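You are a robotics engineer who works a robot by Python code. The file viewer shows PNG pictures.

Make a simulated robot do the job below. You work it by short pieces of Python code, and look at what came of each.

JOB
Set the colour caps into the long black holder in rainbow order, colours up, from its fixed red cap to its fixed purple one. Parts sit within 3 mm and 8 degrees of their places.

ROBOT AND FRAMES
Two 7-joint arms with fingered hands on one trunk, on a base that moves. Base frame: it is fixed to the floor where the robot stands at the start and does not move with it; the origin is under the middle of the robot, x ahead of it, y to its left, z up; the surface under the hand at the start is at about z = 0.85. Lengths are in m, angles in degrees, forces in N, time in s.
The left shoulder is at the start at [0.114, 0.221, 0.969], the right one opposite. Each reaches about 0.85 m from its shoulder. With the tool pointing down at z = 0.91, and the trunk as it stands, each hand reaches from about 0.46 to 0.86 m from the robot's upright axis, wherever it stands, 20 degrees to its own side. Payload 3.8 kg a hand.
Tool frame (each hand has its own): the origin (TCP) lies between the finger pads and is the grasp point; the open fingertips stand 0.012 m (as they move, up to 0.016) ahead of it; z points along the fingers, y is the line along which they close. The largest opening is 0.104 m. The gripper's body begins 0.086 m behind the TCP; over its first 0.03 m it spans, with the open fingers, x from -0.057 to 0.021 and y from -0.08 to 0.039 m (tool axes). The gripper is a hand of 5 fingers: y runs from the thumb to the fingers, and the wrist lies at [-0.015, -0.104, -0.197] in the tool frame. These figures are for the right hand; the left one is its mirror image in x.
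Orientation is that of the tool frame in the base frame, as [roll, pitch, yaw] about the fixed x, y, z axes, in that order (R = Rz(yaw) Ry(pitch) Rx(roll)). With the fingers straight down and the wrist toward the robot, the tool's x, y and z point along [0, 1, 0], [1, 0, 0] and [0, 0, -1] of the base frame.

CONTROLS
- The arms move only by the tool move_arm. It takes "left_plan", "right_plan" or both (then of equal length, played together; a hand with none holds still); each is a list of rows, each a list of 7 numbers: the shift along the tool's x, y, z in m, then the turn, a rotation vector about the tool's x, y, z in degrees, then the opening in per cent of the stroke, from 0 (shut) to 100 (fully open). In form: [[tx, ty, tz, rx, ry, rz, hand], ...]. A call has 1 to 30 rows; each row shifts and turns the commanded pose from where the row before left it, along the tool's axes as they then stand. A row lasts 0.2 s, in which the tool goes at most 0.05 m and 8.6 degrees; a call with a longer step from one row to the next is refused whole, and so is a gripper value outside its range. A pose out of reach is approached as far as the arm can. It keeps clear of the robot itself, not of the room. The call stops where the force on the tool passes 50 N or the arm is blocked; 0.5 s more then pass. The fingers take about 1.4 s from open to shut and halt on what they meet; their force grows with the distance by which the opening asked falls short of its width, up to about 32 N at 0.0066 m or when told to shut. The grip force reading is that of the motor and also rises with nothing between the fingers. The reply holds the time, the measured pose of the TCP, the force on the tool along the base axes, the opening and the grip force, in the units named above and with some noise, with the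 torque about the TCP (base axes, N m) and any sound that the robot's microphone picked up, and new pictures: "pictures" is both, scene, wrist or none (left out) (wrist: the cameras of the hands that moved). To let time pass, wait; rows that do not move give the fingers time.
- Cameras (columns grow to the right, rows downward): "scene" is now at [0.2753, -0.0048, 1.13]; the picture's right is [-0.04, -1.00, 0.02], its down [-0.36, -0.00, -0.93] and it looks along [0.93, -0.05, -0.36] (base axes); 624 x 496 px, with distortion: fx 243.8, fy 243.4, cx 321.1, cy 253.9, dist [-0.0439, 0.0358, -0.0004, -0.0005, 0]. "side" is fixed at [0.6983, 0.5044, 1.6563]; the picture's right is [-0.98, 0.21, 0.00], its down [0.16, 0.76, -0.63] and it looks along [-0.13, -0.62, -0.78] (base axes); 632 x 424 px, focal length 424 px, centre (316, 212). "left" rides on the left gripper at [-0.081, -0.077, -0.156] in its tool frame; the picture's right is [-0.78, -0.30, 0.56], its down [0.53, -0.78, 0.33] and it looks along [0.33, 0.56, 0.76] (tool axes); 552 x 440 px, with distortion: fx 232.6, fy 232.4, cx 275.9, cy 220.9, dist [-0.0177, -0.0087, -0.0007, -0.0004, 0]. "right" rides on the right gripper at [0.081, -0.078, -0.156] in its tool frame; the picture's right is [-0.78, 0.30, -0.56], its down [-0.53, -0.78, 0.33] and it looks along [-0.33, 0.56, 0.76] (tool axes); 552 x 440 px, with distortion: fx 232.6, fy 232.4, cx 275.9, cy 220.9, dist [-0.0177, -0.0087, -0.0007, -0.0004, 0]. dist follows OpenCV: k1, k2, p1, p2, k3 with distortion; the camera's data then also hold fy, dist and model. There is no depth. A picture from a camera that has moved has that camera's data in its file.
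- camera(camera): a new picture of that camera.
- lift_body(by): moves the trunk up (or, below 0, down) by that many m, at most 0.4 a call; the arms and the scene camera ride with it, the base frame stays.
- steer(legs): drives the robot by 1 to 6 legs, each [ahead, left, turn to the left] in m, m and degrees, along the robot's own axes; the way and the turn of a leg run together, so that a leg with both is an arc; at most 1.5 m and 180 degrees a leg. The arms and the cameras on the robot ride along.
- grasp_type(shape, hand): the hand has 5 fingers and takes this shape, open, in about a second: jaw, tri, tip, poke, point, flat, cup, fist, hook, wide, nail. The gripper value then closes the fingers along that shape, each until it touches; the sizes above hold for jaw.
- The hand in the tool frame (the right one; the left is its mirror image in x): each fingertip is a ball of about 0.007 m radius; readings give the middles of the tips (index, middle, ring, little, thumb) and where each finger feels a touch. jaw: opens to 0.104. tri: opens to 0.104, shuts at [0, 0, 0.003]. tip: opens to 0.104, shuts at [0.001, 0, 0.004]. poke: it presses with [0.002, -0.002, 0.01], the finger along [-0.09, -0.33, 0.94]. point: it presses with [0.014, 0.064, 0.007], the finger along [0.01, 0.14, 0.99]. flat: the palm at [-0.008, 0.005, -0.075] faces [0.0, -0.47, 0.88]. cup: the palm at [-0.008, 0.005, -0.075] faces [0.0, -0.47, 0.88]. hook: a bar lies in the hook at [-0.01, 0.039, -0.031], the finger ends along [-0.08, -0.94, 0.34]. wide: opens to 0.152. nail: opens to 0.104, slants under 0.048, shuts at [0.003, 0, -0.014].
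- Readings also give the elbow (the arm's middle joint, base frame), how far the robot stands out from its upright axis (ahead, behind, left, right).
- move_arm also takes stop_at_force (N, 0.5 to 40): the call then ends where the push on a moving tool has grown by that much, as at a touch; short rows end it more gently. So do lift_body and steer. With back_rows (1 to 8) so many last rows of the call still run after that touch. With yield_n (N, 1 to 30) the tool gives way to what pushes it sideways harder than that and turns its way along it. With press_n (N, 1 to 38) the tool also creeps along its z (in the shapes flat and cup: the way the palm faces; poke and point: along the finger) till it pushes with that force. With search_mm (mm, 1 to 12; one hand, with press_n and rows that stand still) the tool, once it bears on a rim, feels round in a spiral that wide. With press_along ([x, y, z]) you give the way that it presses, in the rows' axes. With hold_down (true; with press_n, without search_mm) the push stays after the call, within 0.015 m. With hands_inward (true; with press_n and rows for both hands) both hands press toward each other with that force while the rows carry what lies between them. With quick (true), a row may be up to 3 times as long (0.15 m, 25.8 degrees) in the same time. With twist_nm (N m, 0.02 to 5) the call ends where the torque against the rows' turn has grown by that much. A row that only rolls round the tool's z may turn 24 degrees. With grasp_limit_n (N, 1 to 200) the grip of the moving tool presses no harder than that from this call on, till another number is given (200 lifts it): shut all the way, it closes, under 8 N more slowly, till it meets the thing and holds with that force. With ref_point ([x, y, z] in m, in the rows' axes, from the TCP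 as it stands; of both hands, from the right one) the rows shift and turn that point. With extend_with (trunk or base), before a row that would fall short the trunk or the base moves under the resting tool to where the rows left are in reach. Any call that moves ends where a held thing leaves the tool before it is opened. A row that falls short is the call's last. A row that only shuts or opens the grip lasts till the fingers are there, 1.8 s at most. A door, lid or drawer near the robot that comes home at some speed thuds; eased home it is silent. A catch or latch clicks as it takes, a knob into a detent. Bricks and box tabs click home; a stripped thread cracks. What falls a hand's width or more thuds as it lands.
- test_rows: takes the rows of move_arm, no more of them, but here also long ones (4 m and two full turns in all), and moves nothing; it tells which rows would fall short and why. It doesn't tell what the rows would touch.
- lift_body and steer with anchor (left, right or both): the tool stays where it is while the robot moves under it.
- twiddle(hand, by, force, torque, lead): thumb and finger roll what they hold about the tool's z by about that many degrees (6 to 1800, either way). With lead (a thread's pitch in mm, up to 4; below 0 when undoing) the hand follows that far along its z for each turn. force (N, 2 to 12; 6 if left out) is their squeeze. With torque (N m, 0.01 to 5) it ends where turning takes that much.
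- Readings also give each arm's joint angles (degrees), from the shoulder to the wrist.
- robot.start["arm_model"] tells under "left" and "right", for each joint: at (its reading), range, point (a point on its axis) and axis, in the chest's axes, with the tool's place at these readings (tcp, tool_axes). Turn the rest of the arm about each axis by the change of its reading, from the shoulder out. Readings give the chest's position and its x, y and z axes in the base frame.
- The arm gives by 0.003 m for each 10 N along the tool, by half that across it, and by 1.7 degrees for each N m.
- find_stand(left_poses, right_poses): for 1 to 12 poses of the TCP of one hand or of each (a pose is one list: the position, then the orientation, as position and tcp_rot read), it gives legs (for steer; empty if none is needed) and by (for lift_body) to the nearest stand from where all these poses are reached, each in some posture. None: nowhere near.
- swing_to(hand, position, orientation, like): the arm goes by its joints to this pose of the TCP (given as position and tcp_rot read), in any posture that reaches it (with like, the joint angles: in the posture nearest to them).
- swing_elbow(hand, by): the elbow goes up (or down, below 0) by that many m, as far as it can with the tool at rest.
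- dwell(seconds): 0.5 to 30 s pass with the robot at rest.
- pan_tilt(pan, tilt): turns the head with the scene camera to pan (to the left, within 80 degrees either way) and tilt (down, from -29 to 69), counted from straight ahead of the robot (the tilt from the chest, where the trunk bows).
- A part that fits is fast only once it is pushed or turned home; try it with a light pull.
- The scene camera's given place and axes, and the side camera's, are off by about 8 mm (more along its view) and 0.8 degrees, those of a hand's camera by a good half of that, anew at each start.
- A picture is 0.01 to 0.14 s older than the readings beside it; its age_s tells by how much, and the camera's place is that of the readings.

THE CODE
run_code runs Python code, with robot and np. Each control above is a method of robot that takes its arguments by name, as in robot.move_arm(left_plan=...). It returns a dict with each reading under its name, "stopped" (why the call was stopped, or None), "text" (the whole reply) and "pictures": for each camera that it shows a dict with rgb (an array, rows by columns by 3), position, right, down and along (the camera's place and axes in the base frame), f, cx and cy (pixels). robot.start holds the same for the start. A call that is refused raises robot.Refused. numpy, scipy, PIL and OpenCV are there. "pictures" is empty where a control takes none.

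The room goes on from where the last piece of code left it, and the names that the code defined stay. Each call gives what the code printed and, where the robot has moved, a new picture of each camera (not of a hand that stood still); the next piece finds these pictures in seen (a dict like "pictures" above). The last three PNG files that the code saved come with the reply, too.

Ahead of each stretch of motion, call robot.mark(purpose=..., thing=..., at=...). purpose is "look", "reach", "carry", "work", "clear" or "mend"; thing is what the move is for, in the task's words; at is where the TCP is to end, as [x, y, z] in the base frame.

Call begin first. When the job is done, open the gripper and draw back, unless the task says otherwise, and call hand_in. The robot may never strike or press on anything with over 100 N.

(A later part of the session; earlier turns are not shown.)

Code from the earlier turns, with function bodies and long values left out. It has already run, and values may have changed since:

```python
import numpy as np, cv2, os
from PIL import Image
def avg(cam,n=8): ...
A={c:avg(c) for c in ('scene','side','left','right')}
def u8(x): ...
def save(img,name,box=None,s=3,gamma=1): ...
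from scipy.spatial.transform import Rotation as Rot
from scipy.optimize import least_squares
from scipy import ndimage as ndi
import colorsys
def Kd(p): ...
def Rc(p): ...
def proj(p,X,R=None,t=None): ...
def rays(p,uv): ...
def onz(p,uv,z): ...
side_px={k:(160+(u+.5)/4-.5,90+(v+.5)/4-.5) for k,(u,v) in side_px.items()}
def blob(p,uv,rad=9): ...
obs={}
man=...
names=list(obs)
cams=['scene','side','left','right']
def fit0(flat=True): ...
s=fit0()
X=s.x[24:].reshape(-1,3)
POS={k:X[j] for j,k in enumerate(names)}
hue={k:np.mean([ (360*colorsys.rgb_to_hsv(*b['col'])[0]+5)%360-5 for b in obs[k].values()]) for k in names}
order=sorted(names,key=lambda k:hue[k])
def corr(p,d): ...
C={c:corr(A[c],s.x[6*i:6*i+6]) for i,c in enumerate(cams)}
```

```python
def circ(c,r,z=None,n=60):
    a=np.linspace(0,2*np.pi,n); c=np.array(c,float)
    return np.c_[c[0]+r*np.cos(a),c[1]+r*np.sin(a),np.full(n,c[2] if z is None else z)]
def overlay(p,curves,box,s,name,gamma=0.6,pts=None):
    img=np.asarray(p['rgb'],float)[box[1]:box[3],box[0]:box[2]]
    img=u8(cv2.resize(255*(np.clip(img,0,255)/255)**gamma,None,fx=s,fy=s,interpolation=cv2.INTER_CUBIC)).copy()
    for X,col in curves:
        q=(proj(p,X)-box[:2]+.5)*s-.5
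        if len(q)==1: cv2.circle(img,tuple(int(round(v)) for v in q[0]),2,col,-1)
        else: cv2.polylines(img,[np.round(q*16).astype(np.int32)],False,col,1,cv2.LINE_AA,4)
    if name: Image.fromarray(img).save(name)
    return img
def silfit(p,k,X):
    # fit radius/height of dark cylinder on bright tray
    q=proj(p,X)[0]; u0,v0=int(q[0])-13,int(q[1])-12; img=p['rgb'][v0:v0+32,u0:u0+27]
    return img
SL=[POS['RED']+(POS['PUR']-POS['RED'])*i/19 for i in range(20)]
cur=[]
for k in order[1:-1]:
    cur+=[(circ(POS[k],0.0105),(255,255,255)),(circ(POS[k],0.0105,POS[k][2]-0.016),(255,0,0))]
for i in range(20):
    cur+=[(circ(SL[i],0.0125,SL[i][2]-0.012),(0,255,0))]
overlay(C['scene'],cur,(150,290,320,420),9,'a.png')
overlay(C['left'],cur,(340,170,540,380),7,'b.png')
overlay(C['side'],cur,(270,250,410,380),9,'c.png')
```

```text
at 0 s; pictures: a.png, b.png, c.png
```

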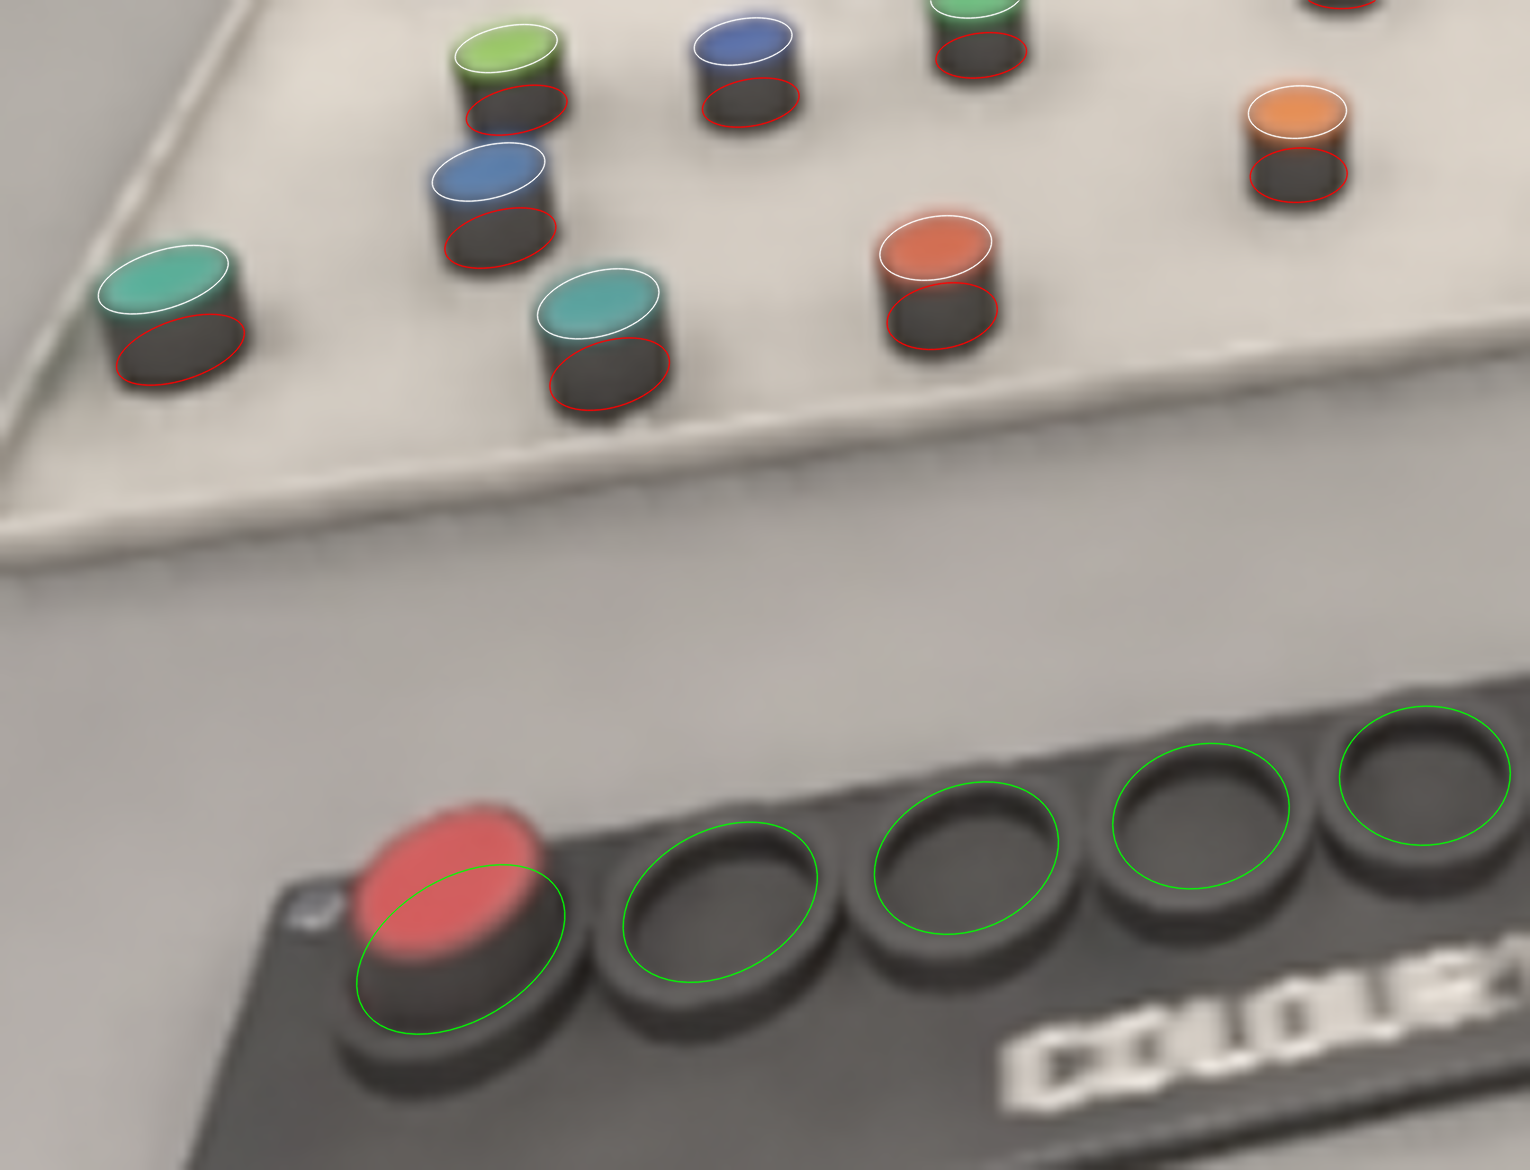

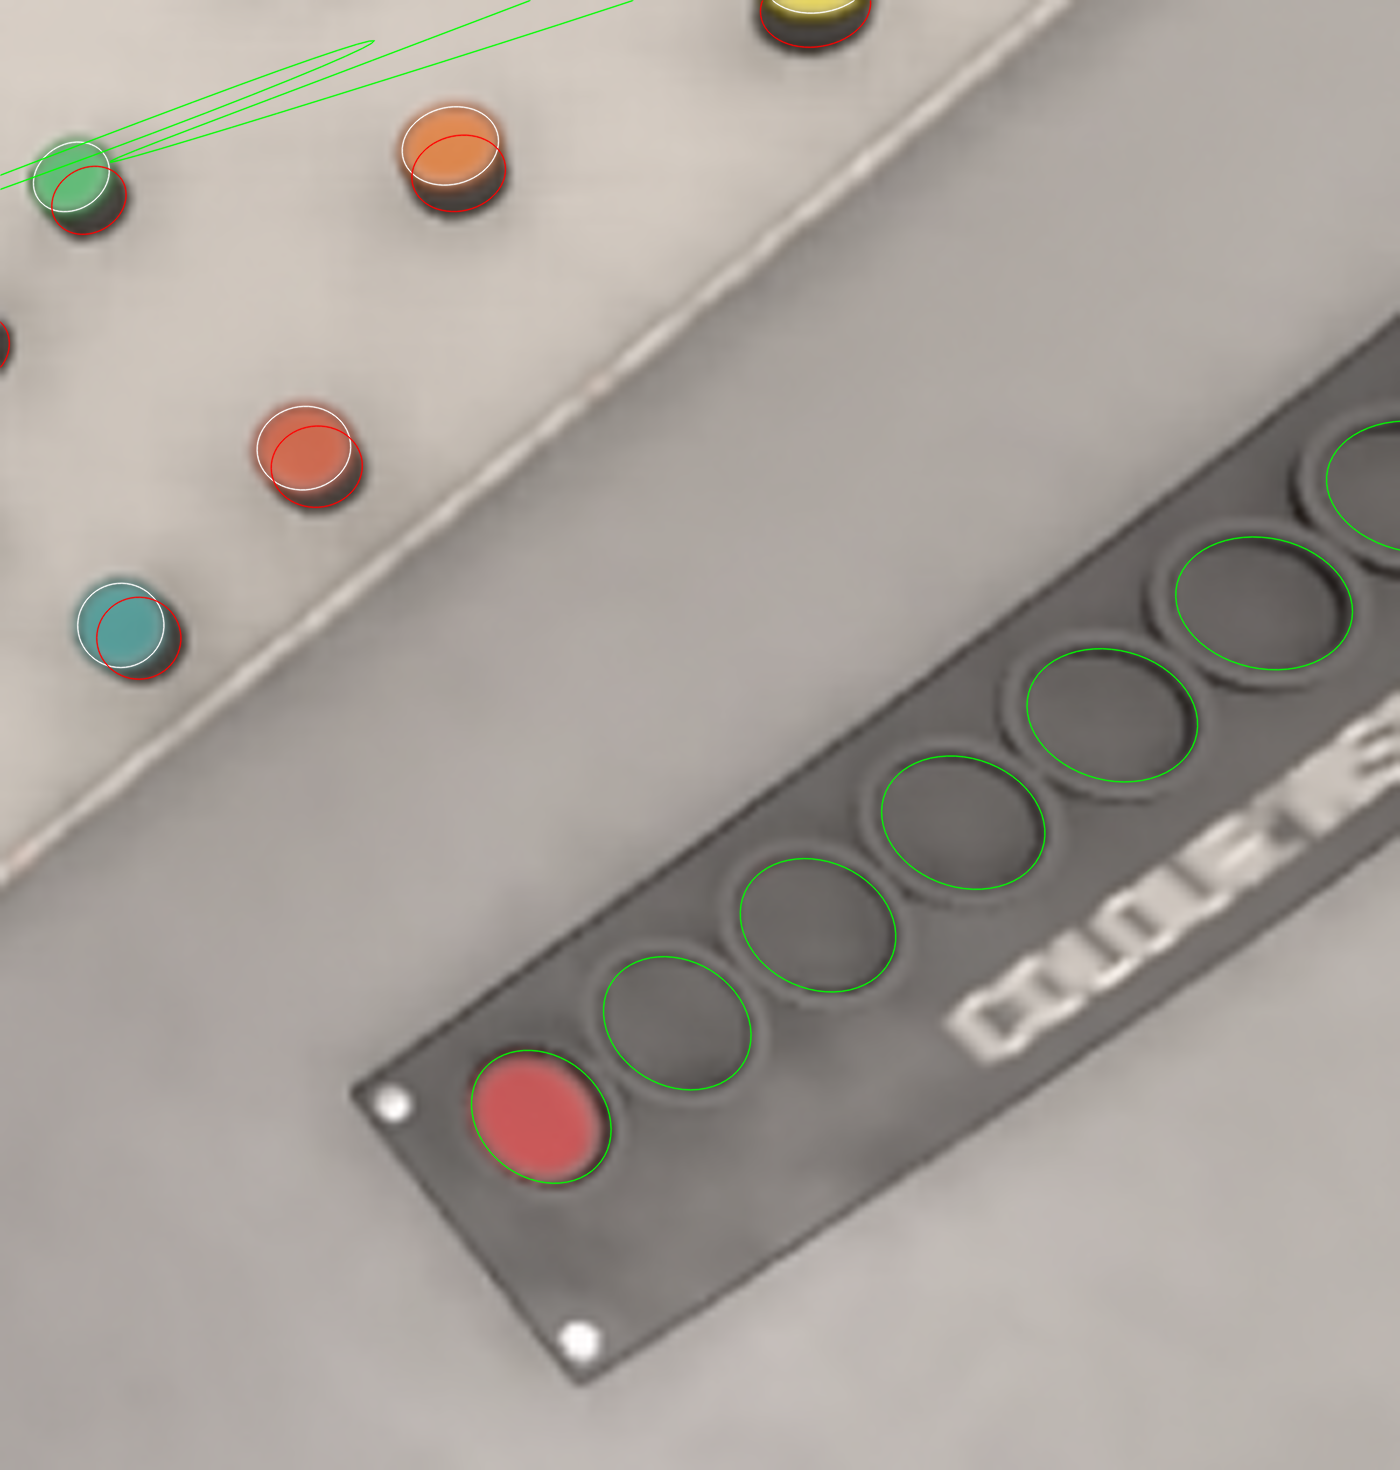

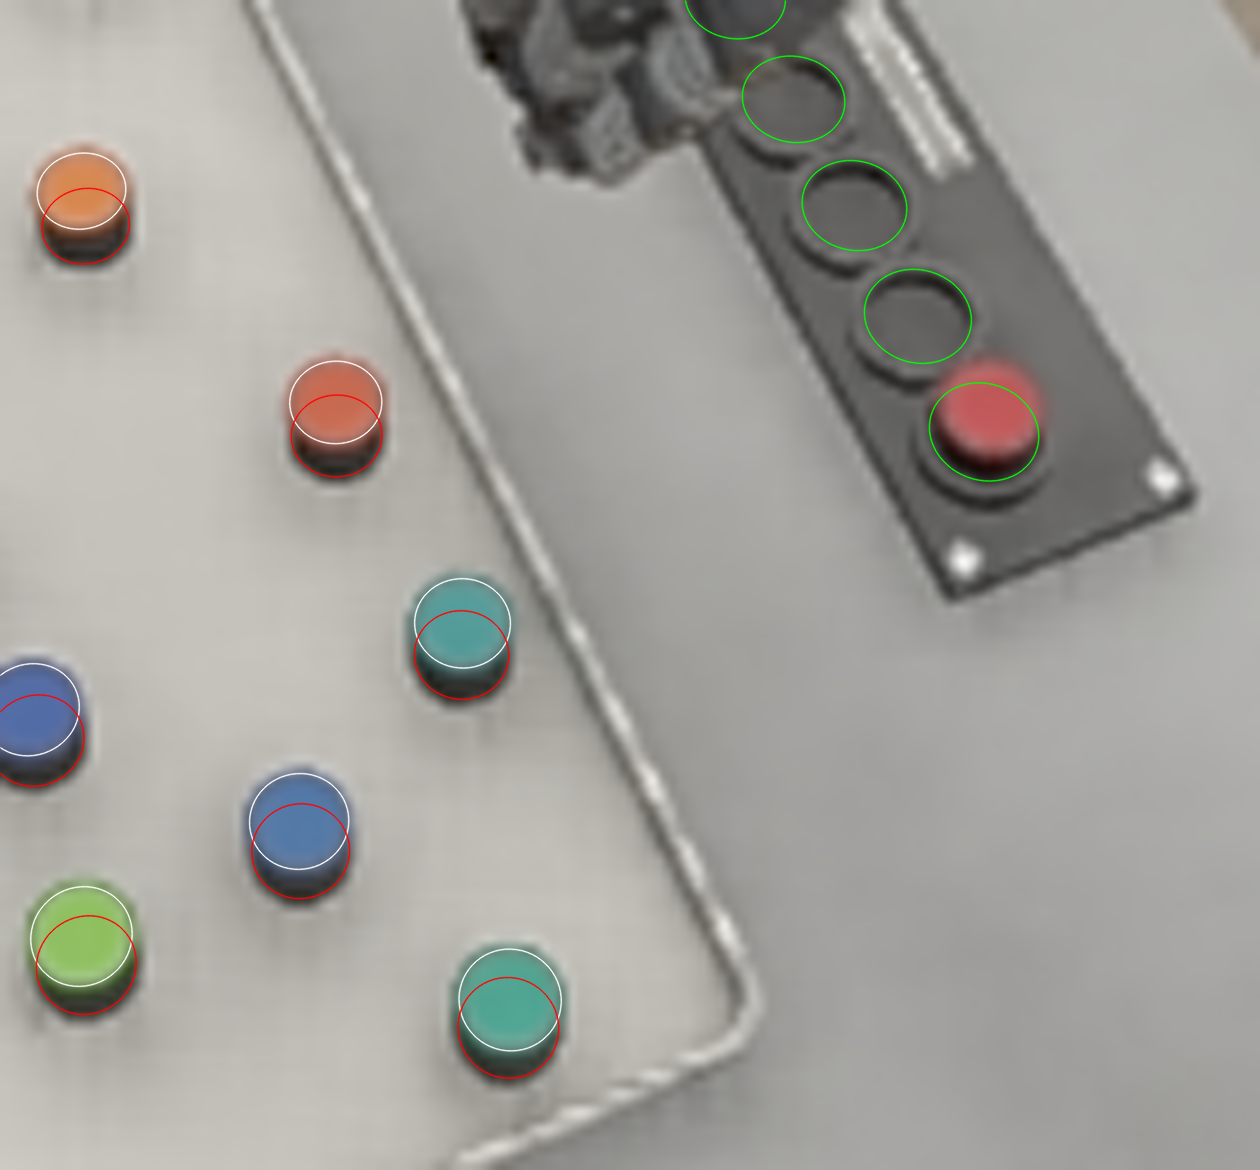

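```python
def RM(rpy): return Rot.from_euler('xyz',rpy,degrees=True).as_matrix()
def Rdown(yaw): return RM([180,0,90+yaw])
ST=robot.start
def pose(r,h): return np.array(r[h+'_position'],float),RM(r[h+'_tcp_rot'])
def row(a,b,g):
    return [*(a[1].T@(b[0]-a[0])),*np.degrees(Rot.from_matrix(a[1].T@b[1]).as_rotvec()),g]
def rows_of(ps,gs): return [[float(v) for v in row(ps[i],ps[i+1],gs[i])] for i in range(len(ps)-1)]
r=robot.test_rows(left_plan=rows_of([pose(ST,'left'),(POS['r1']+[0,0,.05],Rdown(11)),(POS['r1'],Rdown(11)),(SL[1],Rdown(11))],[40]*3))
print(r)
for h in ('left','right'):
  for i,k in enumerate(order[1:-1],1):
    ps=[pose(ST,h),(POS[k]+[0,0,.05],Rdown(11)),(POS[k],Rdown(11)),(POS[k]+[0,0,.05],Rdown(11)),(SL[i]+[0,0,.05],Rdown(11)),(SL[i],Rdown(11))]
    r=robot.test_rows(**{h+'_plan':rows_of(ps,[40]*5)})
    print(h,i,k,r['text'][:260].replace('\n',' | '))
```

```text
ch the rows are in reach) | left fing
left 7 lg every row is in reach | left fingertips at the last pose, as now bent (base frame): [[0.583, -0.104, 0.882], [0.581, -0.087, 0.881], [0.579, -0.07, 0.885], [0.573, -0.056, 0.904], [0.467, -0.12, 0.883]]
left 8 g1 every row is in reach | left fingertips at the last pose, as now bent (base frame): [[0.59, -0.136, 0.882], [0.587, -0.119, 0.881], [0.585, -0.102, 0.885], [0.579, -0.088, 0.904], [0.474, -0.152, 0.883]]
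left 9 g2 left hand would fall short: row 1, 2, 3, 4 (row 1: joint 2 at its end (1 is at the shoulder); short by 0.062 m and 1.0 degrees; another posture of the arm reaches the last pose; with extend_with the robot looks for a place from which the rows are in reach) | lef
left 10 g3 every row is in reach | left fingertips at the last pose, as now bent (base frame): [[0.602, -0.2, 0.882], [0.6, -0.183, 0.881], [0.598, -0.166, 0.885], [0.592, -0.152, 0.904], [0.486, -0.216, 0.883]]
left 11 c1 left hand would fall short: row 4, 5 (row 4: joint 2 at its end (1 is at the shoulder); short by 0.013 m and 0.0 degrees; no clear posture reaches the last pose from here; it does with the base 0.1 m ahead and 0.0 to the left; it does with the tool turned by [
left 12 c2 left hand would fall short: row 1, 2, 3, 4, 5 (row 1: joint 2 at its end (1 is at the shoulder); short by 0.08 m and 2.0 degrees; no clear posture reaches the last pose from here; it does with the base 0.0 m ahead and -0.1 to the left; it does with the tool tu
left 13 c3 left hand would fall short: row 1, 2, 3, 4, 5 (row 1: the arm is stretched; short by 0.062 m and 1.0 degrees; no clear posture reaches the last pose from here; it does with the base 0.0 m ahead and -0.1 to the left; it does with the tool turned by [-29.0, -6.0
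left 14 b1 left hand would fall short: row 4, 5 (row 4: joint 2 at its end (1 is at the shoulder); short by 0.124 m and 0.0 degrees; no clear posture reaches the last pose from here; it does with the base 0.0 m ahead and -0.2 to the left; with extend_with the robot looks
left 15 b2 left hand would fall short: row 4, 5 (row 4: joint 2 at its end (1 is at the shoulder); short by 0.175 m and 0.0 degrees; no clear posture reaches the last pose from here; it does with the base 0.0 m ahead and -0.2 to the left; with extend_with the robot looks
left 16 in left hand would fall short: row 4, 5 (row 4: joint 2 at its end (1 is at the shoulder); short by 0.278 m and 0.0 degrees; no clear posture reaches the last pose from here; it does with the base 0.0 m ahead and -0.2 to the left; with extend_with the robot looks
left 17 v1 left hand would fall short: row 4, 5 (row 4: joint 2 at its end (1 is at the shoulder); short by 0.28 m and 0.0 degrees; no clear posture reaches the last pose from here; it does with the base 0.0 m ahead and -0.3 to the left; with extend_with the robot looks 
left 18 v2 left hand would fall short: row 4, 5 (row 4: joint 2 at its end (1 is at the shoulder); short by 0.332 m and 0.0 degrees; no clear posture reaches the last pose from here; it does with the base 0.0 m ahead and -0.3 to the left; with extend_with the robot looks
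right 1 r1 right hand would fall short: row 1, 2, 3, 4, 5 (row 1: joint 2 at its end (1 is at the shoulder); short by 0.149 m and 3.0 degrees; another posture of the arm reaches the last pose; with extend_with the robot looks for a place from which the rows are in reach)
right 2 o1 right hand would fall short: row 1, 2, 3, 4, 5 (row 1: joint 2 at its end (1 is at the shoulder); short by 0.106 m and 2.0 degrees; another posture of the arm reaches the last pose; with extend_with the robot looks for a place from which the rows are in reach)
right 3 o2 right hand would fall short: row 1, 2, 3, 4, 5 (row 1: joint 2 at its end (1 is at the shoulder); short by 0.384 m and 6.0 degrees; another posture of the arm reaches the last pose; with extend_with the robot looks for a place from which the rows are in reach)
right 4 am right hand would fall short: row 1, 2, 3, 4 (row 1: joint 2 at its end (1 is at the shoulder); short by 0.198 m and 4.0 degrees; another posture of the arm reaches the last pose; with extend_with the robot looks for a place from which the rows are in reach) | ri
right 5 y right hand would fall short: row 1, 3 (row 1: joint 2 at its end (1 is at the shoulder); short by 0.007 m and 0.0 degrees; another posture of the arm reaches the last pose; with extend_with the robot looks for a place from which the rows are in reach) | right fi
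right 6 yg right hand would fall short: row 1, 2, 3, 4 (row 1: joint 2 at its end (1 is at the shoulder); short by 0.066 m and 2.0 degrees; another posture of the arm reaches the last pose; with extend_with the robot looks for a place from which the rows are in reach) | ri
right 7 lg right hand would fall short: row 1, 2, 3, 4 (row 1: joint 2 at its end (1 is at the shoulder); short by 0.308 m and 5.0 degrees; another posture of the arm reaches the last pose; with extend_with the robot looks for a place from which the rows are in reach) | ri
right 8 g1 right hand would fall short: row 1, 2, 3, 4 (row 1: joint 2 at its end (1 is at the shoulder); short by 0.224 m and 5.0 degrees; another posture of the arm reaches the last pose; with extend_with the robot looks for a place from which the rows are in reach) | ri
right 9 g2 right hand would fall short: row 1, 2, 3 (row 1: joint 2 at its end (1 is at the shoulder); short by 0.024 m and 1.0 degrees; another posture of the arm reaches the last pose; with extend_with the robot looks for a place from which the rows are in reach) | right
right 10 g3 right hand would fall short: row 1, 2, 3, 4 (row 1: joint 2 at its end (1 is at the shoulder); short by 0.301 m and 5.0 degrees; another posture of the arm reaches the last pose; with extend_with the robot looks for a place from which the rows are in reach) | ri
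right 11 c1 right hand would fall short: row 1, 2, 3, 4 (row 1: joint 2 at its end (1 is at the shoulder); short by 0.209 m and 4.0 degrees; another posture of the arm reaches the last pose; with extend_with the robot looks for a place from which the rows are in reach) | ri
right 12 c2 right hand would fall short: row 1, 2, 3, 4 (row 1: joint 2 at its end (1 is at the shoulder); short by 0.097 m and 2.0 degrees; another posture of the arm reaches the last pose; with extend_with the robot looks for a place from which the rows are in reach) | ri
right 13 c3 right hand would fall short: row 1, 2, 3, 4 (row 1: joint 2 at its end (1 is at the shoulder); short by 0.148 m and 3.0 degrees; another posture of the arm reaches the last pose; with extend_with the robot looks for a place from which the rows are in reach) | ri
right 14 b1 right hand would fall short: row 1, 2, 3, 4 (row 1: joint 2 at its end (1 is at the shoulder); short by 0.268 m and 5.0 degrees; another posture of the arm reaches the last pose; with extend_with the robot looks for a place from which the rows are in reach) | ri
right 15 b2 right hand would fall short: row 1, 2, 3, 4 (row 1: joint 2 at its end (1 is at the shoulder); short by 0.259 m and 5.0 degrees; another posture of the arm reaches the last pose; with extend_with the robot looks for a place from which the rows are in reach) | ri
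right 16 in right hand would fall short: row 1, 2, 3, 4 (row 1: joint 2 at its end (1 is at the shoulder); short by 0.168 m and 4.0 degrees; another posture of the arm reaches the last pose; with extend_with the robot looks for a place from which the rows are in reach) | ri
right 17 v1 every row is in reach | right fingertips at the last pose, as now bent (base frame): [[0.644, -0.412, 0.883], [0.648, -0.428, 0.882], [0.651, -0.445, 0.886], [0.652, -0.46, 0.905], [0.53, -0.44, 0.884]]
right 18 v2 right hand would fall short: row 1, 2, 3, 4 (row 1: joint 2 at its end (1 is at the shoulder); short by 0.291 m and 6.0 degrees; another posture of the arm reaches the last pose; with extend_with the robot looks for a place from which the rows are in reach) | ri
at 0 s; pictures: scene, side
```

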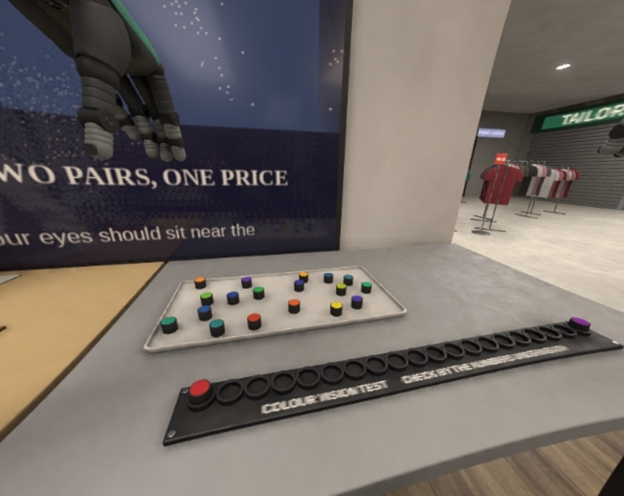

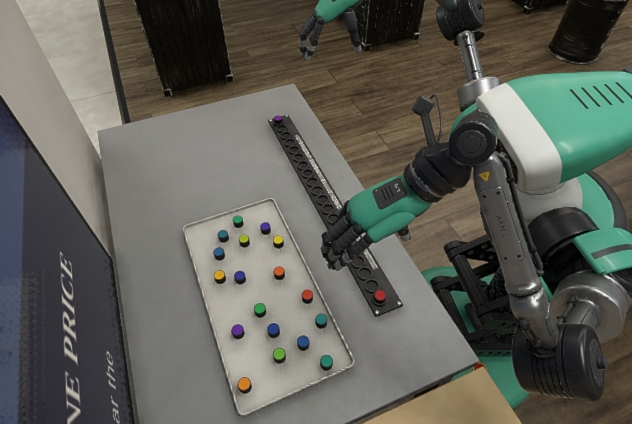

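```python
AM=robot.start['arm_model']
def chest(r): return np.array(r['chest position']),np.array(r['chest axes']).T
CH=chest(ST)
def fk(h,q,CH=CH,full=False):
    m=AM[h]; R=np.eye(3); t=np.zeros(3); pts=[]; axs=[]
    for i in range(7):
        a=np.array(m['axis'][i]); a=a/np.linalg.norm(a); p=np.array(m['point'][i])
        pts.append(CH[0]+CH[1]@(R@p+t)); axs.append(CH[1]@R@a)
        Ri=cv2.Rodrigues(a*np.radians(q[i]-m['at'][i]))[0]
        t=R@(p-Ri@p)+t; R=R@Ri
    P=CH[0]+CH[1]@(R@np.array(m['tcp'])+t); Rt=CH[1]@R@np.array(m['tool_axes']).T
    return (P,Rt,np.array(pts),np.array(axs)) if full else (P,Rt)
print(fk('left',AM['left']['at']),pose(ST,'left'))
def ik(h,P,R,q0,CH=CH,wm=0.0,it=60):
    rg=np.array(AM[h]['range']); q=np.array(q0,float)
    for _ in range(it):
        p,Rt,pts,axs=fk(h,q,CH,True)
        e=np.r_[P-p,0.3*cv2.Rodrigues(R@Rt.T)[0].ravel()]
        J=np.r_[np.cross(axs,p-pts).T,0.3*axs.T]
        Ji=J.T@np.linalg.inv(J@J.T+1e-4*np.eye(6))
        dq=np.degrees(Ji@e)
        if wm:
            u=(q-rg.mean(1))/((rg[:,1]-rg[:,0])/2)
            dq+=(np.eye(7)-np.linalg.pinv(J)@J)@(-wm*u**5*10)
        dq*=min(1,15/np.abs(dq).max()); q=np.clip(q+dq,rg[:,0],rg[:,1])
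        if not wm and np.linalg.norm(e)<1e-4: break
    return q,np.linalg.norm(e)
rng=np.random.default_rng(0)
def sols(h,P,R,n=25,CH=CH):
    rg=np.array(AM[h]['range']); out=[]
    for i in range(n):
        q,e=ik(h,P,R,rng.uniform(rg[:,0],rg[:,1]),CH,wm=1,it=80)
        if e<1e-3 and not any(np.abs(q-o).max()<15 for o in out): out.append(q)
    return out
for k,P in [('g3',POS['g3']),('v2',POS['v2']),('c3',POS['c3']),('s9',SL[9]),('s18',SL[18])]:
    for yaw in (11,35):
        for q in sols('right',P+[0,0,.02],Rdown(yaw),14):
            print(k,yaw,q.round(),fk('right',q,full=True)[2][3].round(2))
```

```text
(array([0.55189078, 0.1587    , 1.1408061 ]), array([[-9.29500000e-05,  1.00005746e+00,  1.54997792e-17],
       [ 1.00000000e+00,  1.00000000e-04,  0.00000000e+00],
       [ 3.68900000e-05, -1.54997792e-17, -1.00005746e+00]])) (array([0.551 , 0.1585, 1.1404]), array([[ 1.74532837e-03,  9.99998477e-01, -1.22464493e-16],
       [ 9.99998477e-01, -1.74532837e-03,  2.13741080e-19],
       [ 0.00000000e+00, -1.22464680e-16, -1.00000000e+00]]))
g3 11 [ 131.  -18.  -92.   49. -102.   76. -120.] [ 0.37 -0.1   1.06]
g3 35 [ 128.  -11.  -89.   54.  -96.   66. -145.] [ 0.38 -0.13  1.05]
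g3 35 [120. -12. -77.  54.  70. -73.  33.] [ 0.39 -0.13  1.02]
c3 11 [113.   3. -53.  35.  49. -75.  15.] [ 0.41 -0.21  0.99]
c3 11 [109.  -1. -36.  35.  33. -79.  11.] [ 0.41 -0.2   0.98]
c3 11 [119.   6. -73.  35.  68. -70.  18.] [ 0.41 -0.22  1.01]
s9 11 [113.  63. -68. 123.  76. -85.  48.] [ 0.27 -0.47  0.99]
s9 11 [ 120.   64.  -75.  123. -102.   83. -131.] [ 0.27 -0.47  1.  ]
s9 11 [-15. 120.  56. 123.  90. -64.  51.] [ 0.23 -0.46  1.09]
s9 35 [ 113.   66.  -68.  118.  -90.   75. -161.] [ 0.26 -0.48  0.98]
s9 35 [-15. 117.  53. 118. 106. -55.  16.] [ 0.22 -0.47  1.08]
s9 35 [111.  66. -66. 118.  90. -76.  19.] [ 0.26 -0.48  0.98]
s18 11 [123. -12.  81.  88. -64. -98. -82.] [ 0.4  -0.19  1.03]
s18 11 [ 11. 139. -12.  88. -17.  40. 146.] [ 0.18 -0.42  1.18]
s18 11 [104.  80. -60.  88.  90. -76.  -4.] [ 0.19 -0.5   0.97]
s18 35 [117.  76. -73.  76. -73.  80. 146.] [ 0.21 -0.5   0.99]
s18 35 [142.  -2. 105.  76.  93.  94.  77.] [ 0.37 -0.24  1.11]
s18 35 [ 95.  73. -44.  76.  98. -86. -32.] [ 0.22 -0.49  0.96]
s18 35 [-20. 106.  52.  76. 122. -71. -38.] [ 0.2  -0.5   1.03]
at 0 s; pictures: none, as the robot has not moved
```

```python
print('table',onz(C['side'],[(292,84),(478,361),(98,131)],0.861).round(3))
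print('table R',onz(C['right'],[(324,342),(0,274),(331,153)],0.861).round(3))
print('floor things',onz(C['right'],[(203,323),(230,325),(380,350),(385,368),(68,392),(52,362)],0.0).round(3))
print('tray side',onz(C['side'],[(183,227),(273,197),(356,364),(240,416)],0.869).round(3))
print('tray left',onz(C['left'],[(426,72),(549,118),(325,307),(270,226)],0.869).round(3))
save(A['right']['rgb'],'a.png',(0,220,552,440),3,0.6)
save(A['side']['rgb'],'b.png',(380,150,632,424),4,0.6)
def rpy(R): return list(Rot.from_matrix(R).as_euler('xyz',degrees=True))
ps=[list(POS[k]+[0,0,.0])+rpy(Rdown(y)) for k,y in (('o2',10),('am',0),('c3',-10),('g2',-10),('g3',10),('v2',0))]+[list(SL[i])+rpy(Rdown(y)) for i,y in ((1,11),(9,11),(18,11))]
r=robot.find_stand(left_poses=[[float(v) for v in p] for p in ps]); print(r if not isinstance(r,dict) else {k:v for k,v in r.items() if k!='pictures'})
```

```text
table [[ 0.526 -0.686  0.861]
 [ 0.333  0.276  0.861]
 [ 1.114 -0.566  0.861]]
table R [[ 0.521 -0.694  0.861]
 [ 0.405 -0.113  0.861]
 [ 1.137 -0.573  0.861]]
floor things [[ 0.55  -0.656  0.   ]
 [ 0.596 -0.803  0.   ]
 [ 0.882 -2.122  0.   ]
 [ 0.769 -2.199  0.   ]
 [ 0.132 -0.278  0.   ]
 [ 0.204 -0.169  0.   ]]
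tray side [[ 0.876 -0.156  0.869]
 [ 0.656 -0.206  0.869]
 [ 0.563  0.237  0.869]
 [ 0.783  0.283  0.869]]
tray left [[ 0.877 -0.159  0.869]
 [ 0.657 -0.204  0.869]
 [ 0.563  0.233  0.869]
 [ 0.779  0.282  0.869]]
{'stopped': None, 'text': 'legs: [[0.15, -0.15, 0.0], [0.0, 0.0, -60.0]]\nby: 0.3', 'legs': [[0.15, -0.15, 0.0], [0.0, 0.0, -60.0]], 'by': 0.3}
at 0 s; pictures: scene, side, a.png, b.png
```

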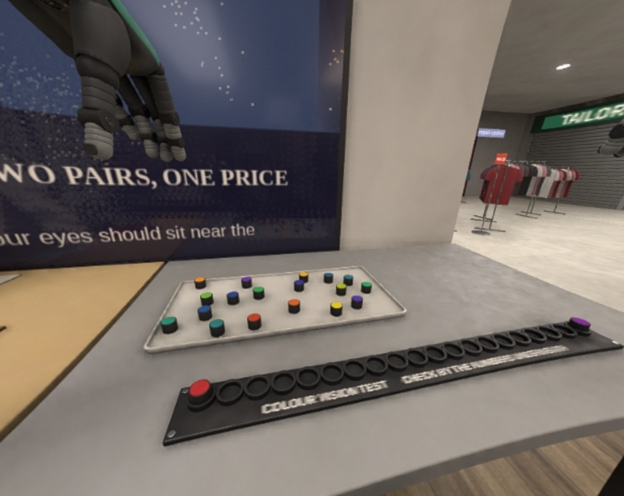

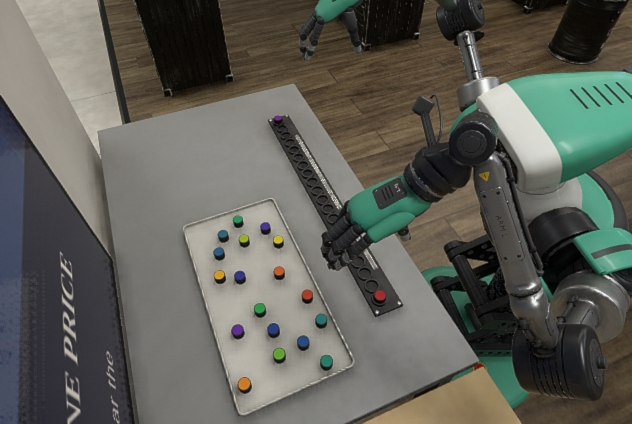

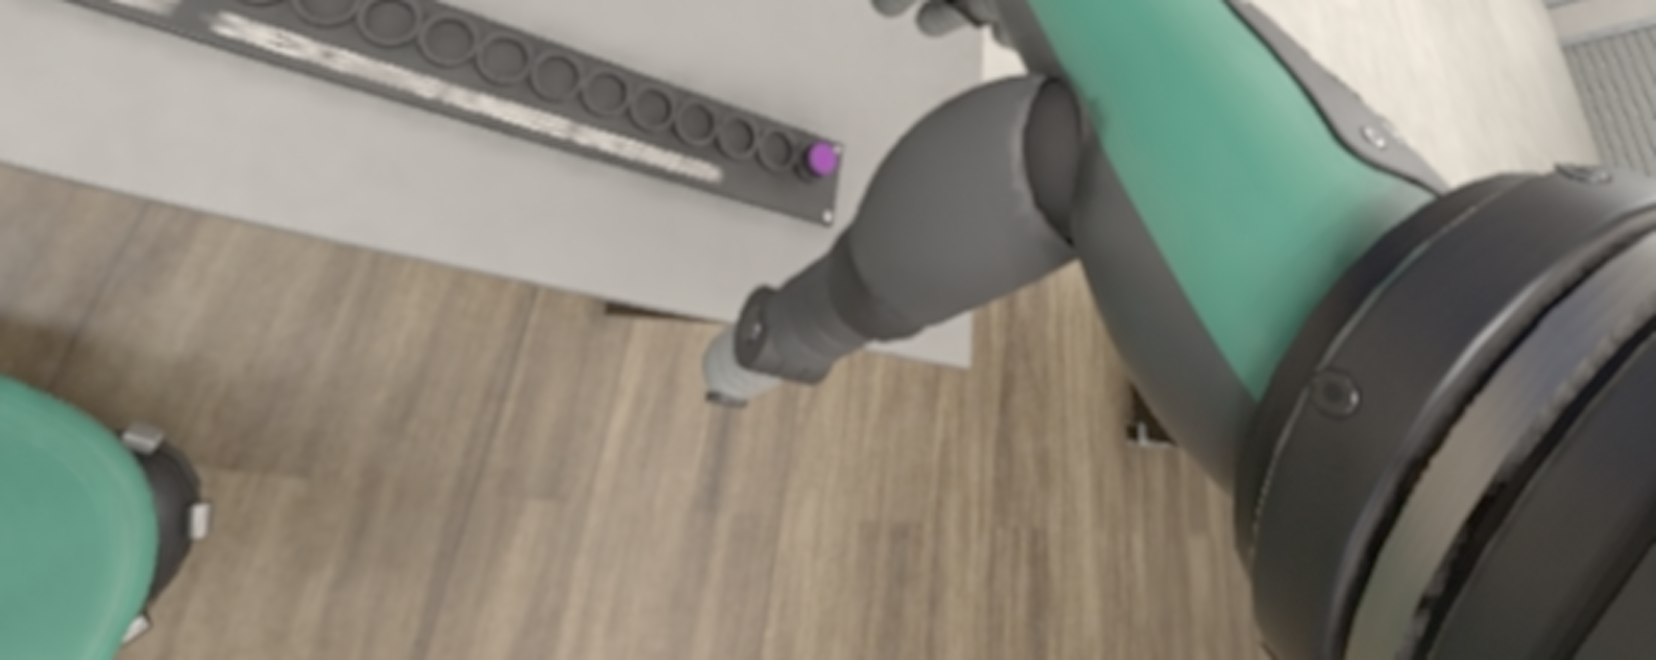

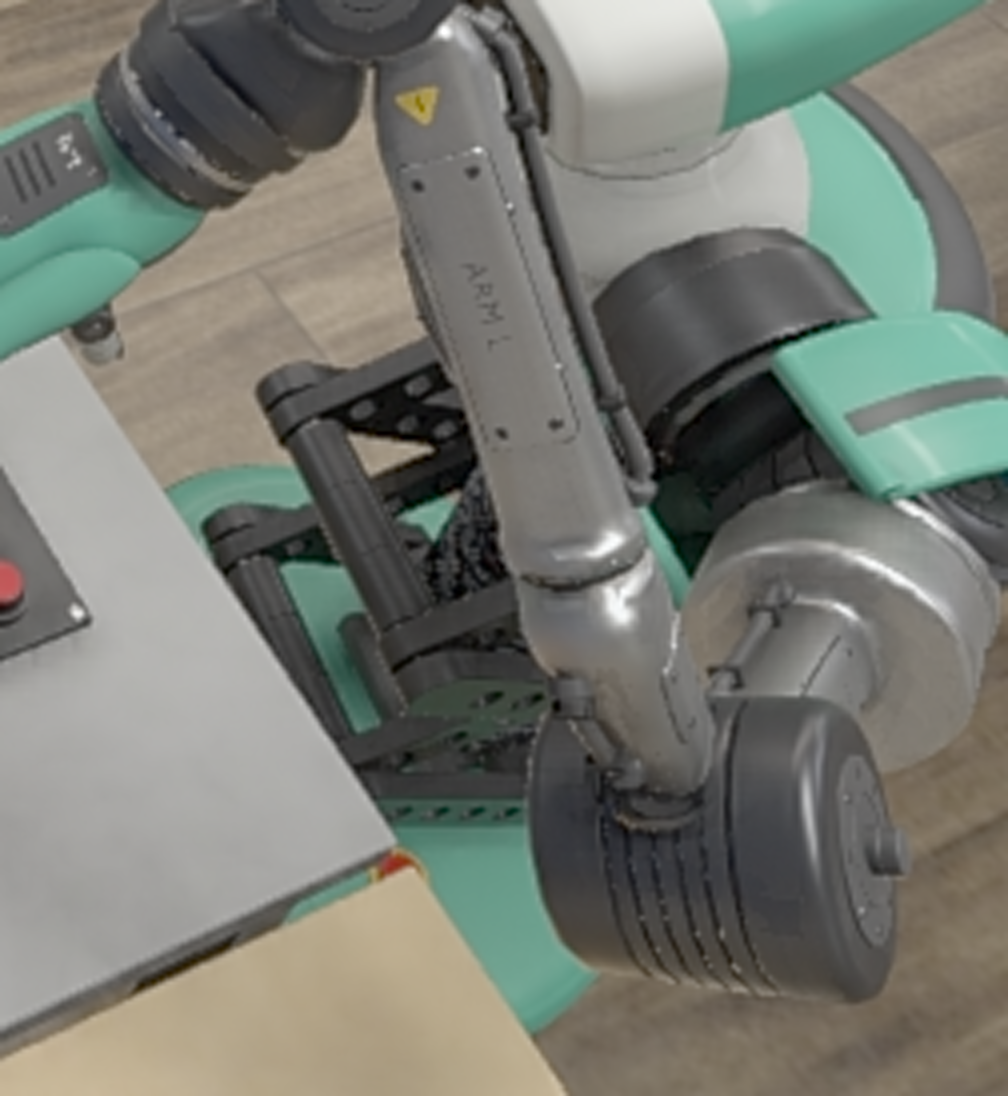

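```python
def chest_at(x,y,hd):
    Rz=RM([0,0,hd]); return Rz@CH[0]+[x,y,0],Rz@CH[1]
qL=np.array([113,40,-60,90,70,-85,30.])
tg=[('s1',SL[1],(11,)),('s9',SL[9],(11,)),('s18',SL[18],(11,-5)),('o2',POS['o2'],(11,)),('am',POS['am'],(11,)),('c3',POS['c3'],(11,)),('g2',POS['g2'],(11,))]
for st in [(0.05,-0.25,0),(0.06,-0.3,0),(0.06,-0.25,-10),(0.05,-0.2,-15),(0.05,-0.25,-20),(0.04,-0.15,-25),(0.04,-0.2,-25),(0.03,-0.15,-35)]:
    ch=chest_at(*st); print(st)
    for n,P,ys in tg:
        for y in ys:
            q,e=ik('left',P+[0,0,.04],Rdown(y),qL,ch,wm=1,it=60)
            print('   ',n,y,q.round(),round(e,3),fk('left',q,ch,True)[2][3].round(2))
```

```text
(0.05, -0.25, 0)
    s1 11 [ 89. 102. -35. 137.  89. -84.  49.] 0.0 [0.13 0.26 1.01]
    s9 11 [138.  42. -87. 125.  81. -98.  91.] 0.0 [0.38 0.14 1.08]
    s18 11 [136. -18. -89.  61.  77. -95.  88.] 0.0 [ 0.41 -0.15  1.08]
    s18 -5 [133. -12. -86.  69.  74. -88.  76.] 0.0 [ 0.43 -0.12  1.07]
    o2 11 [113.  52. -61.  53.  66. -78.   8.] 0.0 [0.36 0.19 0.99]
    am 11 [117.  37. -72.  67.  62. -82.  38.] 0.0 [0.41 0.12 1.  ]
    c3 11 [119.  31. -75.  68.  62. -84.  45.] 0.0 [0.43 0.1  1.01]
    g2 11 [123.  28. -82.  80.  65. -87.  60.] 0.0 [0.43 0.08 1.03]
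(0.06, -0.3, 0)
    s1 11 [ 93. 113. -43. 133.  94. -76.  38.] 0.0 [0.09 0.2  1.02]
    s9 11 [136.  53. -83. 130.  81. -99.  86.] 0.0 [0.36 0.14 1.06]
    s18 11 [138.  -7. -90.  77.  79. -95.  93.] 0.0 [ 0.43 -0.14  1.1 ]
    s18 -5 [134.  -1. -86.  84.  75. -89.  80.] 0.0 [ 0.45 -0.11  1.08]
    o2 11 [114.  52. -58.  44.  66. -77.  -1.] 0.0 [0.37 0.14 0.99]
    am 11 [116.  43. -70.  69.  63. -82.  34.] 0.0 [0.41 0.1  1.  ]
    c3 11 [118.  38. -74.  72.  63. -83.  42.] 0.0 [0.42 0.08 1.  ]
    g2 11 [122.  37. -80.  86.  66. -87.  57.] 0.0 [0.42 0.07 1.02]
(0.06, -0.25, -10)
    s1 11 [106. 125. -50. 141.  96. -81.  41.] 0.0 [0.11 0.22 1.  ]
    s9 11 [ 139.   57.  -85.  134.   83. -104.   94.] 0.0 [0.41 0.14 1.06]
    s18 11 [139.  -2. -93.  78.  81. -98.  98.] 0.0 [ 0.46 -0.14  1.1 ]
    s18 -5 [135.   4. -89.  84.  76. -92.  85.] 0.0 [ 0.48 -0.11  1.08]
    o2 11 [108.  73. -56.  66.  69. -80.   9.] 0.0 [0.37 0.2  0.98]
    am 11 [116.  57. -71.  82.  63. -86.  42.] 0.0 [0.43 0.14 0.99]
    c3 11 [119.  51. -75.  83.  63. -87.  49.] 0.0 [0.45 0.12 1.  ]
    g2 11 [124.  47. -82.  94.  66. -91.  64.] 0.0 [0.46 0.1  1.02]
(0.05, -0.2, -15)
    s1 11 [105. 126. -46. 144.  97. -84.  49.] 0.012 [0.14 0.26 1.01]
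    s9 11 [ 142.   53.  -89.  132.   84. -105.  100.] 0.0 [0.44 0.15 1.07]
    s18 11 [137.  -6. -94.  68.  79. -99.  96.] 0.0 [ 0.46 -0.14  1.09]
    s18 -5 [134.   1. -89.  76.  74. -93.  84.] 0.0 [ 0.47 -0.11  1.08]
    o2 11 [105.  80. -55.  74.  70. -81.  16.] 0.0 [0.37 0.24 0.98]
    am 11 [117.  59. -72.  85.  62. -88.  47.] 0.0 [0.45 0.17 0.99]
    c3 11 [120.  53. -76.  85.  62. -89.  54.] 0.0 [0.46 0.14 1.  ]
    g2 11 [125.  47. -84.  93.  65. -93.  68.] 0.0 [0.47 0.12 1.02]
(0.05, -0.25, -20)
    s1 11 [120. 137. -58. 141.  95. -88.  34.] 0.0 [0.12 0.19 0.95]
    s9 11 [ 135.   72.  -79.  140.   83. -111.   92.] 0.0 [0.42 0.14 1.02]
    s18 11 [ 140.   13.  -97.   89.   82. -100.  102.] 0.0 [ 0.49 -0.14  1.11]
    s18 -5 [136.  19. -91.  95.  76. -95.  89.] 0.0 [ 0.5  -0.11  1.09]
    o2 11 [ 99.  87. -48.  67.  73. -79.   6.] 0.0 [0.37 0.18 0.98]
    am 11 [111.  73. -65.  87.  63. -87.  40.] 0.0 [0.43 0.14 0.98]
    c3 11 [115.  68. -70.  90.  62. -89.  48.] 0.0 [0.45 0.12 0.99]
    g2 11 [122.  64. -78. 101.  64. -95.  63.] 0.0 [0.46 0.1  1.  ]
(0.04, -0.15, -25)
    s1 11 [113. 134. -48. 144.  98. -91.  53.] 0.042 [0.17 0.29 0.98]
    s9 11 [ 144.   57.  -91.  132.   85. -110.  105.] 0.0 [0.48 0.14 1.07]
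    s18 11 [ 136.   -0.  -97.   66.   78. -100.   97.] 0.0 [ 0.47 -0.14  1.09]
    s18 -5 [133.   6. -92.  75.  73. -95.  86.] 0.0 [ 0.49 -0.11  1.08]
    o2 11 [ 93.  95. -48.  83.  74. -79.  22.] 0.0 [0.36 0.27 0.99]
    am 11 [115.  70. -70.  90.  61. -91.  50.] 0.0 [0.46 0.19 0.99]
    c3 11 [119.  63. -75.  90.  61. -92.  57.] 0.0 [0.48 0.16 1.  ]
    g2 11 [126.  56. -84.  97.  64. -97.  71.] 0.0 [0.5  0.13 1.02]
(0.04, -0.2, -25)
    s1 11 [121. 139. -55. 144.  95. -92.  41.] 0.008 [0.14 0.23 0.95]
    s9 11 [ 139.   68.  -84.  138.   83. -112.   98.] 0.0 [0.46 0.14 1.03]
    s18 11 [ 139.   10.  -98.   81.   81. -100.  101.] 0.0 [ 0.49 -0.14  1.1 ]
    s18 -5 [135.  17. -92.  88.  75. -95.  88.] 0.0 [ 0.5  -0.11  1.08]
    o2 11 [ 93.  96. -47.  74.  76. -77.  14.] 0.0 [0.36 0.22 0.99]
    am 11 [111.  75. -65.  90.  62. -89.  44.] 0.0 [0.45 0.16 0.98]
    c3 11 [116.  69. -71.  91.  61. -91.  52.] 0.0 [0.47 0.14 0.99]
    g2 11 [123.  64. -79. 100.  63. -97.  66.] 0.0 [0.48 0.11 1.01]
(0.03, -0.15, -35)
    s1 11 [127. 145. -54. 144.  95. -99.  44.] 0.029 [0.18 0.25 0.93]
    s9 11 [ 140.   73.  -85.  139.   83. -115.  102.] 0.012 [0.49 0.13 1.03]
    s18 11 [ 139.   17. -101.   79.   80. -102.  102.] 0.0 [ 0.5  -0.14  1.1 ]
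    s18 -5 [135.  23. -94.  87.  74. -97.  89.] 0.0 [ 0.51 -0.11  1.08]
    o2 11 [ 92. 111. -54.  80.  83. -73.  18.] 0.0 [0.35 0.24 1.01]
    am 11 [103.  86. -57.  94.  62. -91.  47.] 0.0 [0.46 0.17 0.98]
    c3 11 [111.  79. -65.  94.  60. -94.  54.] 0.0 [0.48 0.15 0.98]
    g2 11 [ 121.   72.  -76.  103.   61. -100.   68.] 0.0 [0.5  0.12 0.99]
at 0 s; pictures: none, as the robot has not moved
```

```python
sh=np.array([0.05,-0.29,0])
for i,k in enumerate(order[1:-1],1):
    ps=[pose(ST,'left'),(POS[k]-sh+[0,0,.05],Rdown(11)),(POS[k]-sh,Rdown(11)),(POS[k]-sh+[0,0,.05],Rdown(11)),(SL[i]-sh+[0,0,.05],Rdown(11)),(SL[i]-sh,Rdown(11))]
    r=robot.test_rows(left_plan=rows_of(ps,[40]*5))
    print(i,k,r['text'].split('\n')[0][:330])
```

```text
1 r1 every row is in reach
2 o1 every row is in reach
3 o2 every row is in reach
4 am every row is in reach
5 y every row is in reach
6 yg every row is in reach
7 lg every row is in reach
8 g1 every row is in reach
9 g2 every row is in reach
10 g3 every row is in reach
11 c1 every row is in reach
12 c2 every row is in reach
13 c3 every row is in reach
14 b1 every row is in reach
15 b2 every row is in reach
16 in every row is in reach
17 v1 every row is in reach
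18 v2 every row is in reach
at 0 s; pictures: scene, side
```

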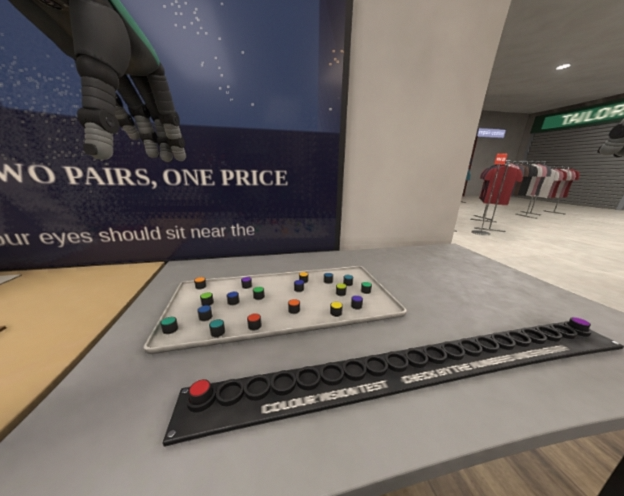

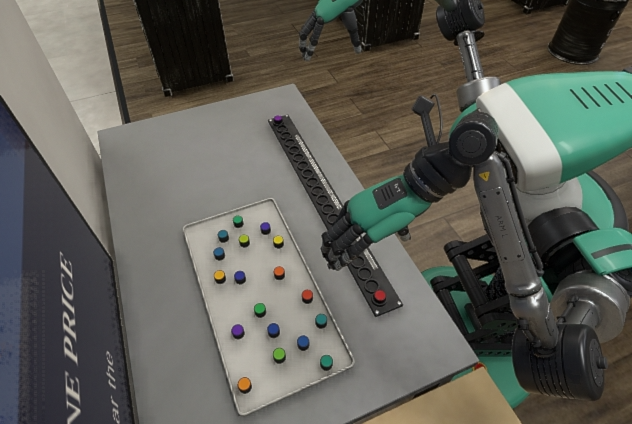

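```python
robot.mark(purpose='reach',thing='colour caps (stand from which all caps and the whole holder are in reach)',at=[0.60,-0.13,1.14])
r=robot.steer(legs=[[0.05,-0.29,0]])
print(r['text'])
r=robot.grasp_type(shape='tri',hand='left')
print(r['text'])
B={c:avg(c,6) for c in ('scene','side','left','right')}
r2=robot.camera(camera='left'); print(r2.keys())
```

```text
time_s: 2.6
left_position: [0.5994, -0.1325, 1.1412]
left_tcp_rot: [-180.0, 0.0, 90.0]
left_wrist_force: [-0.2, 0.4, -1.3]
left_moment: [0.0, 0.01, 0.0]
left_width: 0.1037
left_grip_force: 0.0
left_shape: jaw
left_fingertips: [[-0.0062, 0.0573, 0.0038], [0.0108, 0.0588, 0.0043], [0.0276, 0.0596, -0.0002], [0.0434, 0.0567, -0.0192], [-0.0008, -0.0594, 0.0019]]
left_joint angles: [136.3, 33.9, -56.3, 84.8, 76.2, -115.2, 44.8]
left_elbow: [0.3874, 0.0703, 1.0921]
right_position: [0.5353, -0.638, 1.1555]
right_tcp_rot: [-179.9, 0.0, 90.2]
right_wrist_force: [0.7, -0.3, -0.5]
right_moment: [0.02, -0.01, -0.03]
right_width: 0.1037
right_grip_force: 0.1
right_shape: jaw
right_fingertips: [[0.0057, 0.0584, 0.0028], [-0.0108, 0.0588, 0.0046], [-0.0279, 0.0584, 0.0006], [-0.0433, 0.0571, -0.0196], [0.0003, -0.0588, 0.0019]]
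right_joint angles: [22.6, 125.3, 39.9, 87.9, 118.0, -89.5, 19.9]
right_elbow: [0.1854, -0.7427, 1.1558]
trunk travel left (down, up): [-0.075, 0.381]
robot x, y, heading: [0.0473, -0.2948, 0.2]
stands out: [0.626, 0.351, 0.444, 0.523]
chest position: [0.1261, -0.2925, 0.9836]
chest axes: [[0.9295, 0.0022, -0.3687], [-0.0025, 1.0, -0.0004], [0.3687, 0.0013, 0.9295]]
head pan, tilt: [-2.7, -0.6]
time_s: 3.5
left_position: [0.5996, -0.1328, 1.1412]
left_tcp_rot: [180.0, 0.1, 90.2]
left_wrist_force: [-0.3, 0.4, 0.2]
left_moment: [-0.02, 0.01, 0.0]
left_width: 0.1021
left_grip_force: 0.0
left_shape: tri
left_fingertips: [[-0.008, 0.0577, 0.0032], [0.0088, 0.0585, 0.004], [0.025, -0.0065, -0.0539], [0.0365, -0.0087, -0.0565], [0.001, -0.0597, 0.0025]]
left_joint angles: [136.3, 33.9, -56.3, 84.8, 76.2, -115.2, 44.8]
left_elbow: [0.3874, 0.0703, 1.0921]
right_position: [0.5355, -0.6385, 1.1552]
right_tcp_rot: [-179.9, 0.0, 90.2]
right_wrist_force: [-0.1, -0.2, -0.7]
right_moment: [0.01, -0.01, 0.0]
right_width: 0.1037
right_grip_force: 0.1
right_shape: jaw
right_fingertips: [[0.0057, 0.0584, 0.0028], [-0.0108, 0.0588, 0.0046], [-0.0279, 0.0584, 0.0006], [-0.0433, 0.0571, -0.0196], [0.0003, -0.0588, 0.0019]]
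right_joint angles: [22.6, 125.3, 39.9, 87.9, 118.0, -89.5, 19.9]
right_elbow: [0.1854, -0.7427, 1.1558]
trunk travel left (down, up): [-0.075, 0.381]
robot x, y, heading: [0.0474, -0.2946, 0.2]
stands out: [0.627, 0.351, 0.444, 0.524]
chest position: [0.1262, -0.2928, 0.9836]
chest axes: [[0.9295, 0.0023, -0.3689], [-0.0025, 1.0, 0.0], [0.3689, 0.0009, 0.9295]]
head pan, tilt: [-2.7, -0.6]
dict_keys(['stopped', 'text', 'taken', 'pictures'])
at 4 s; pictures: scene, right, left, side
```

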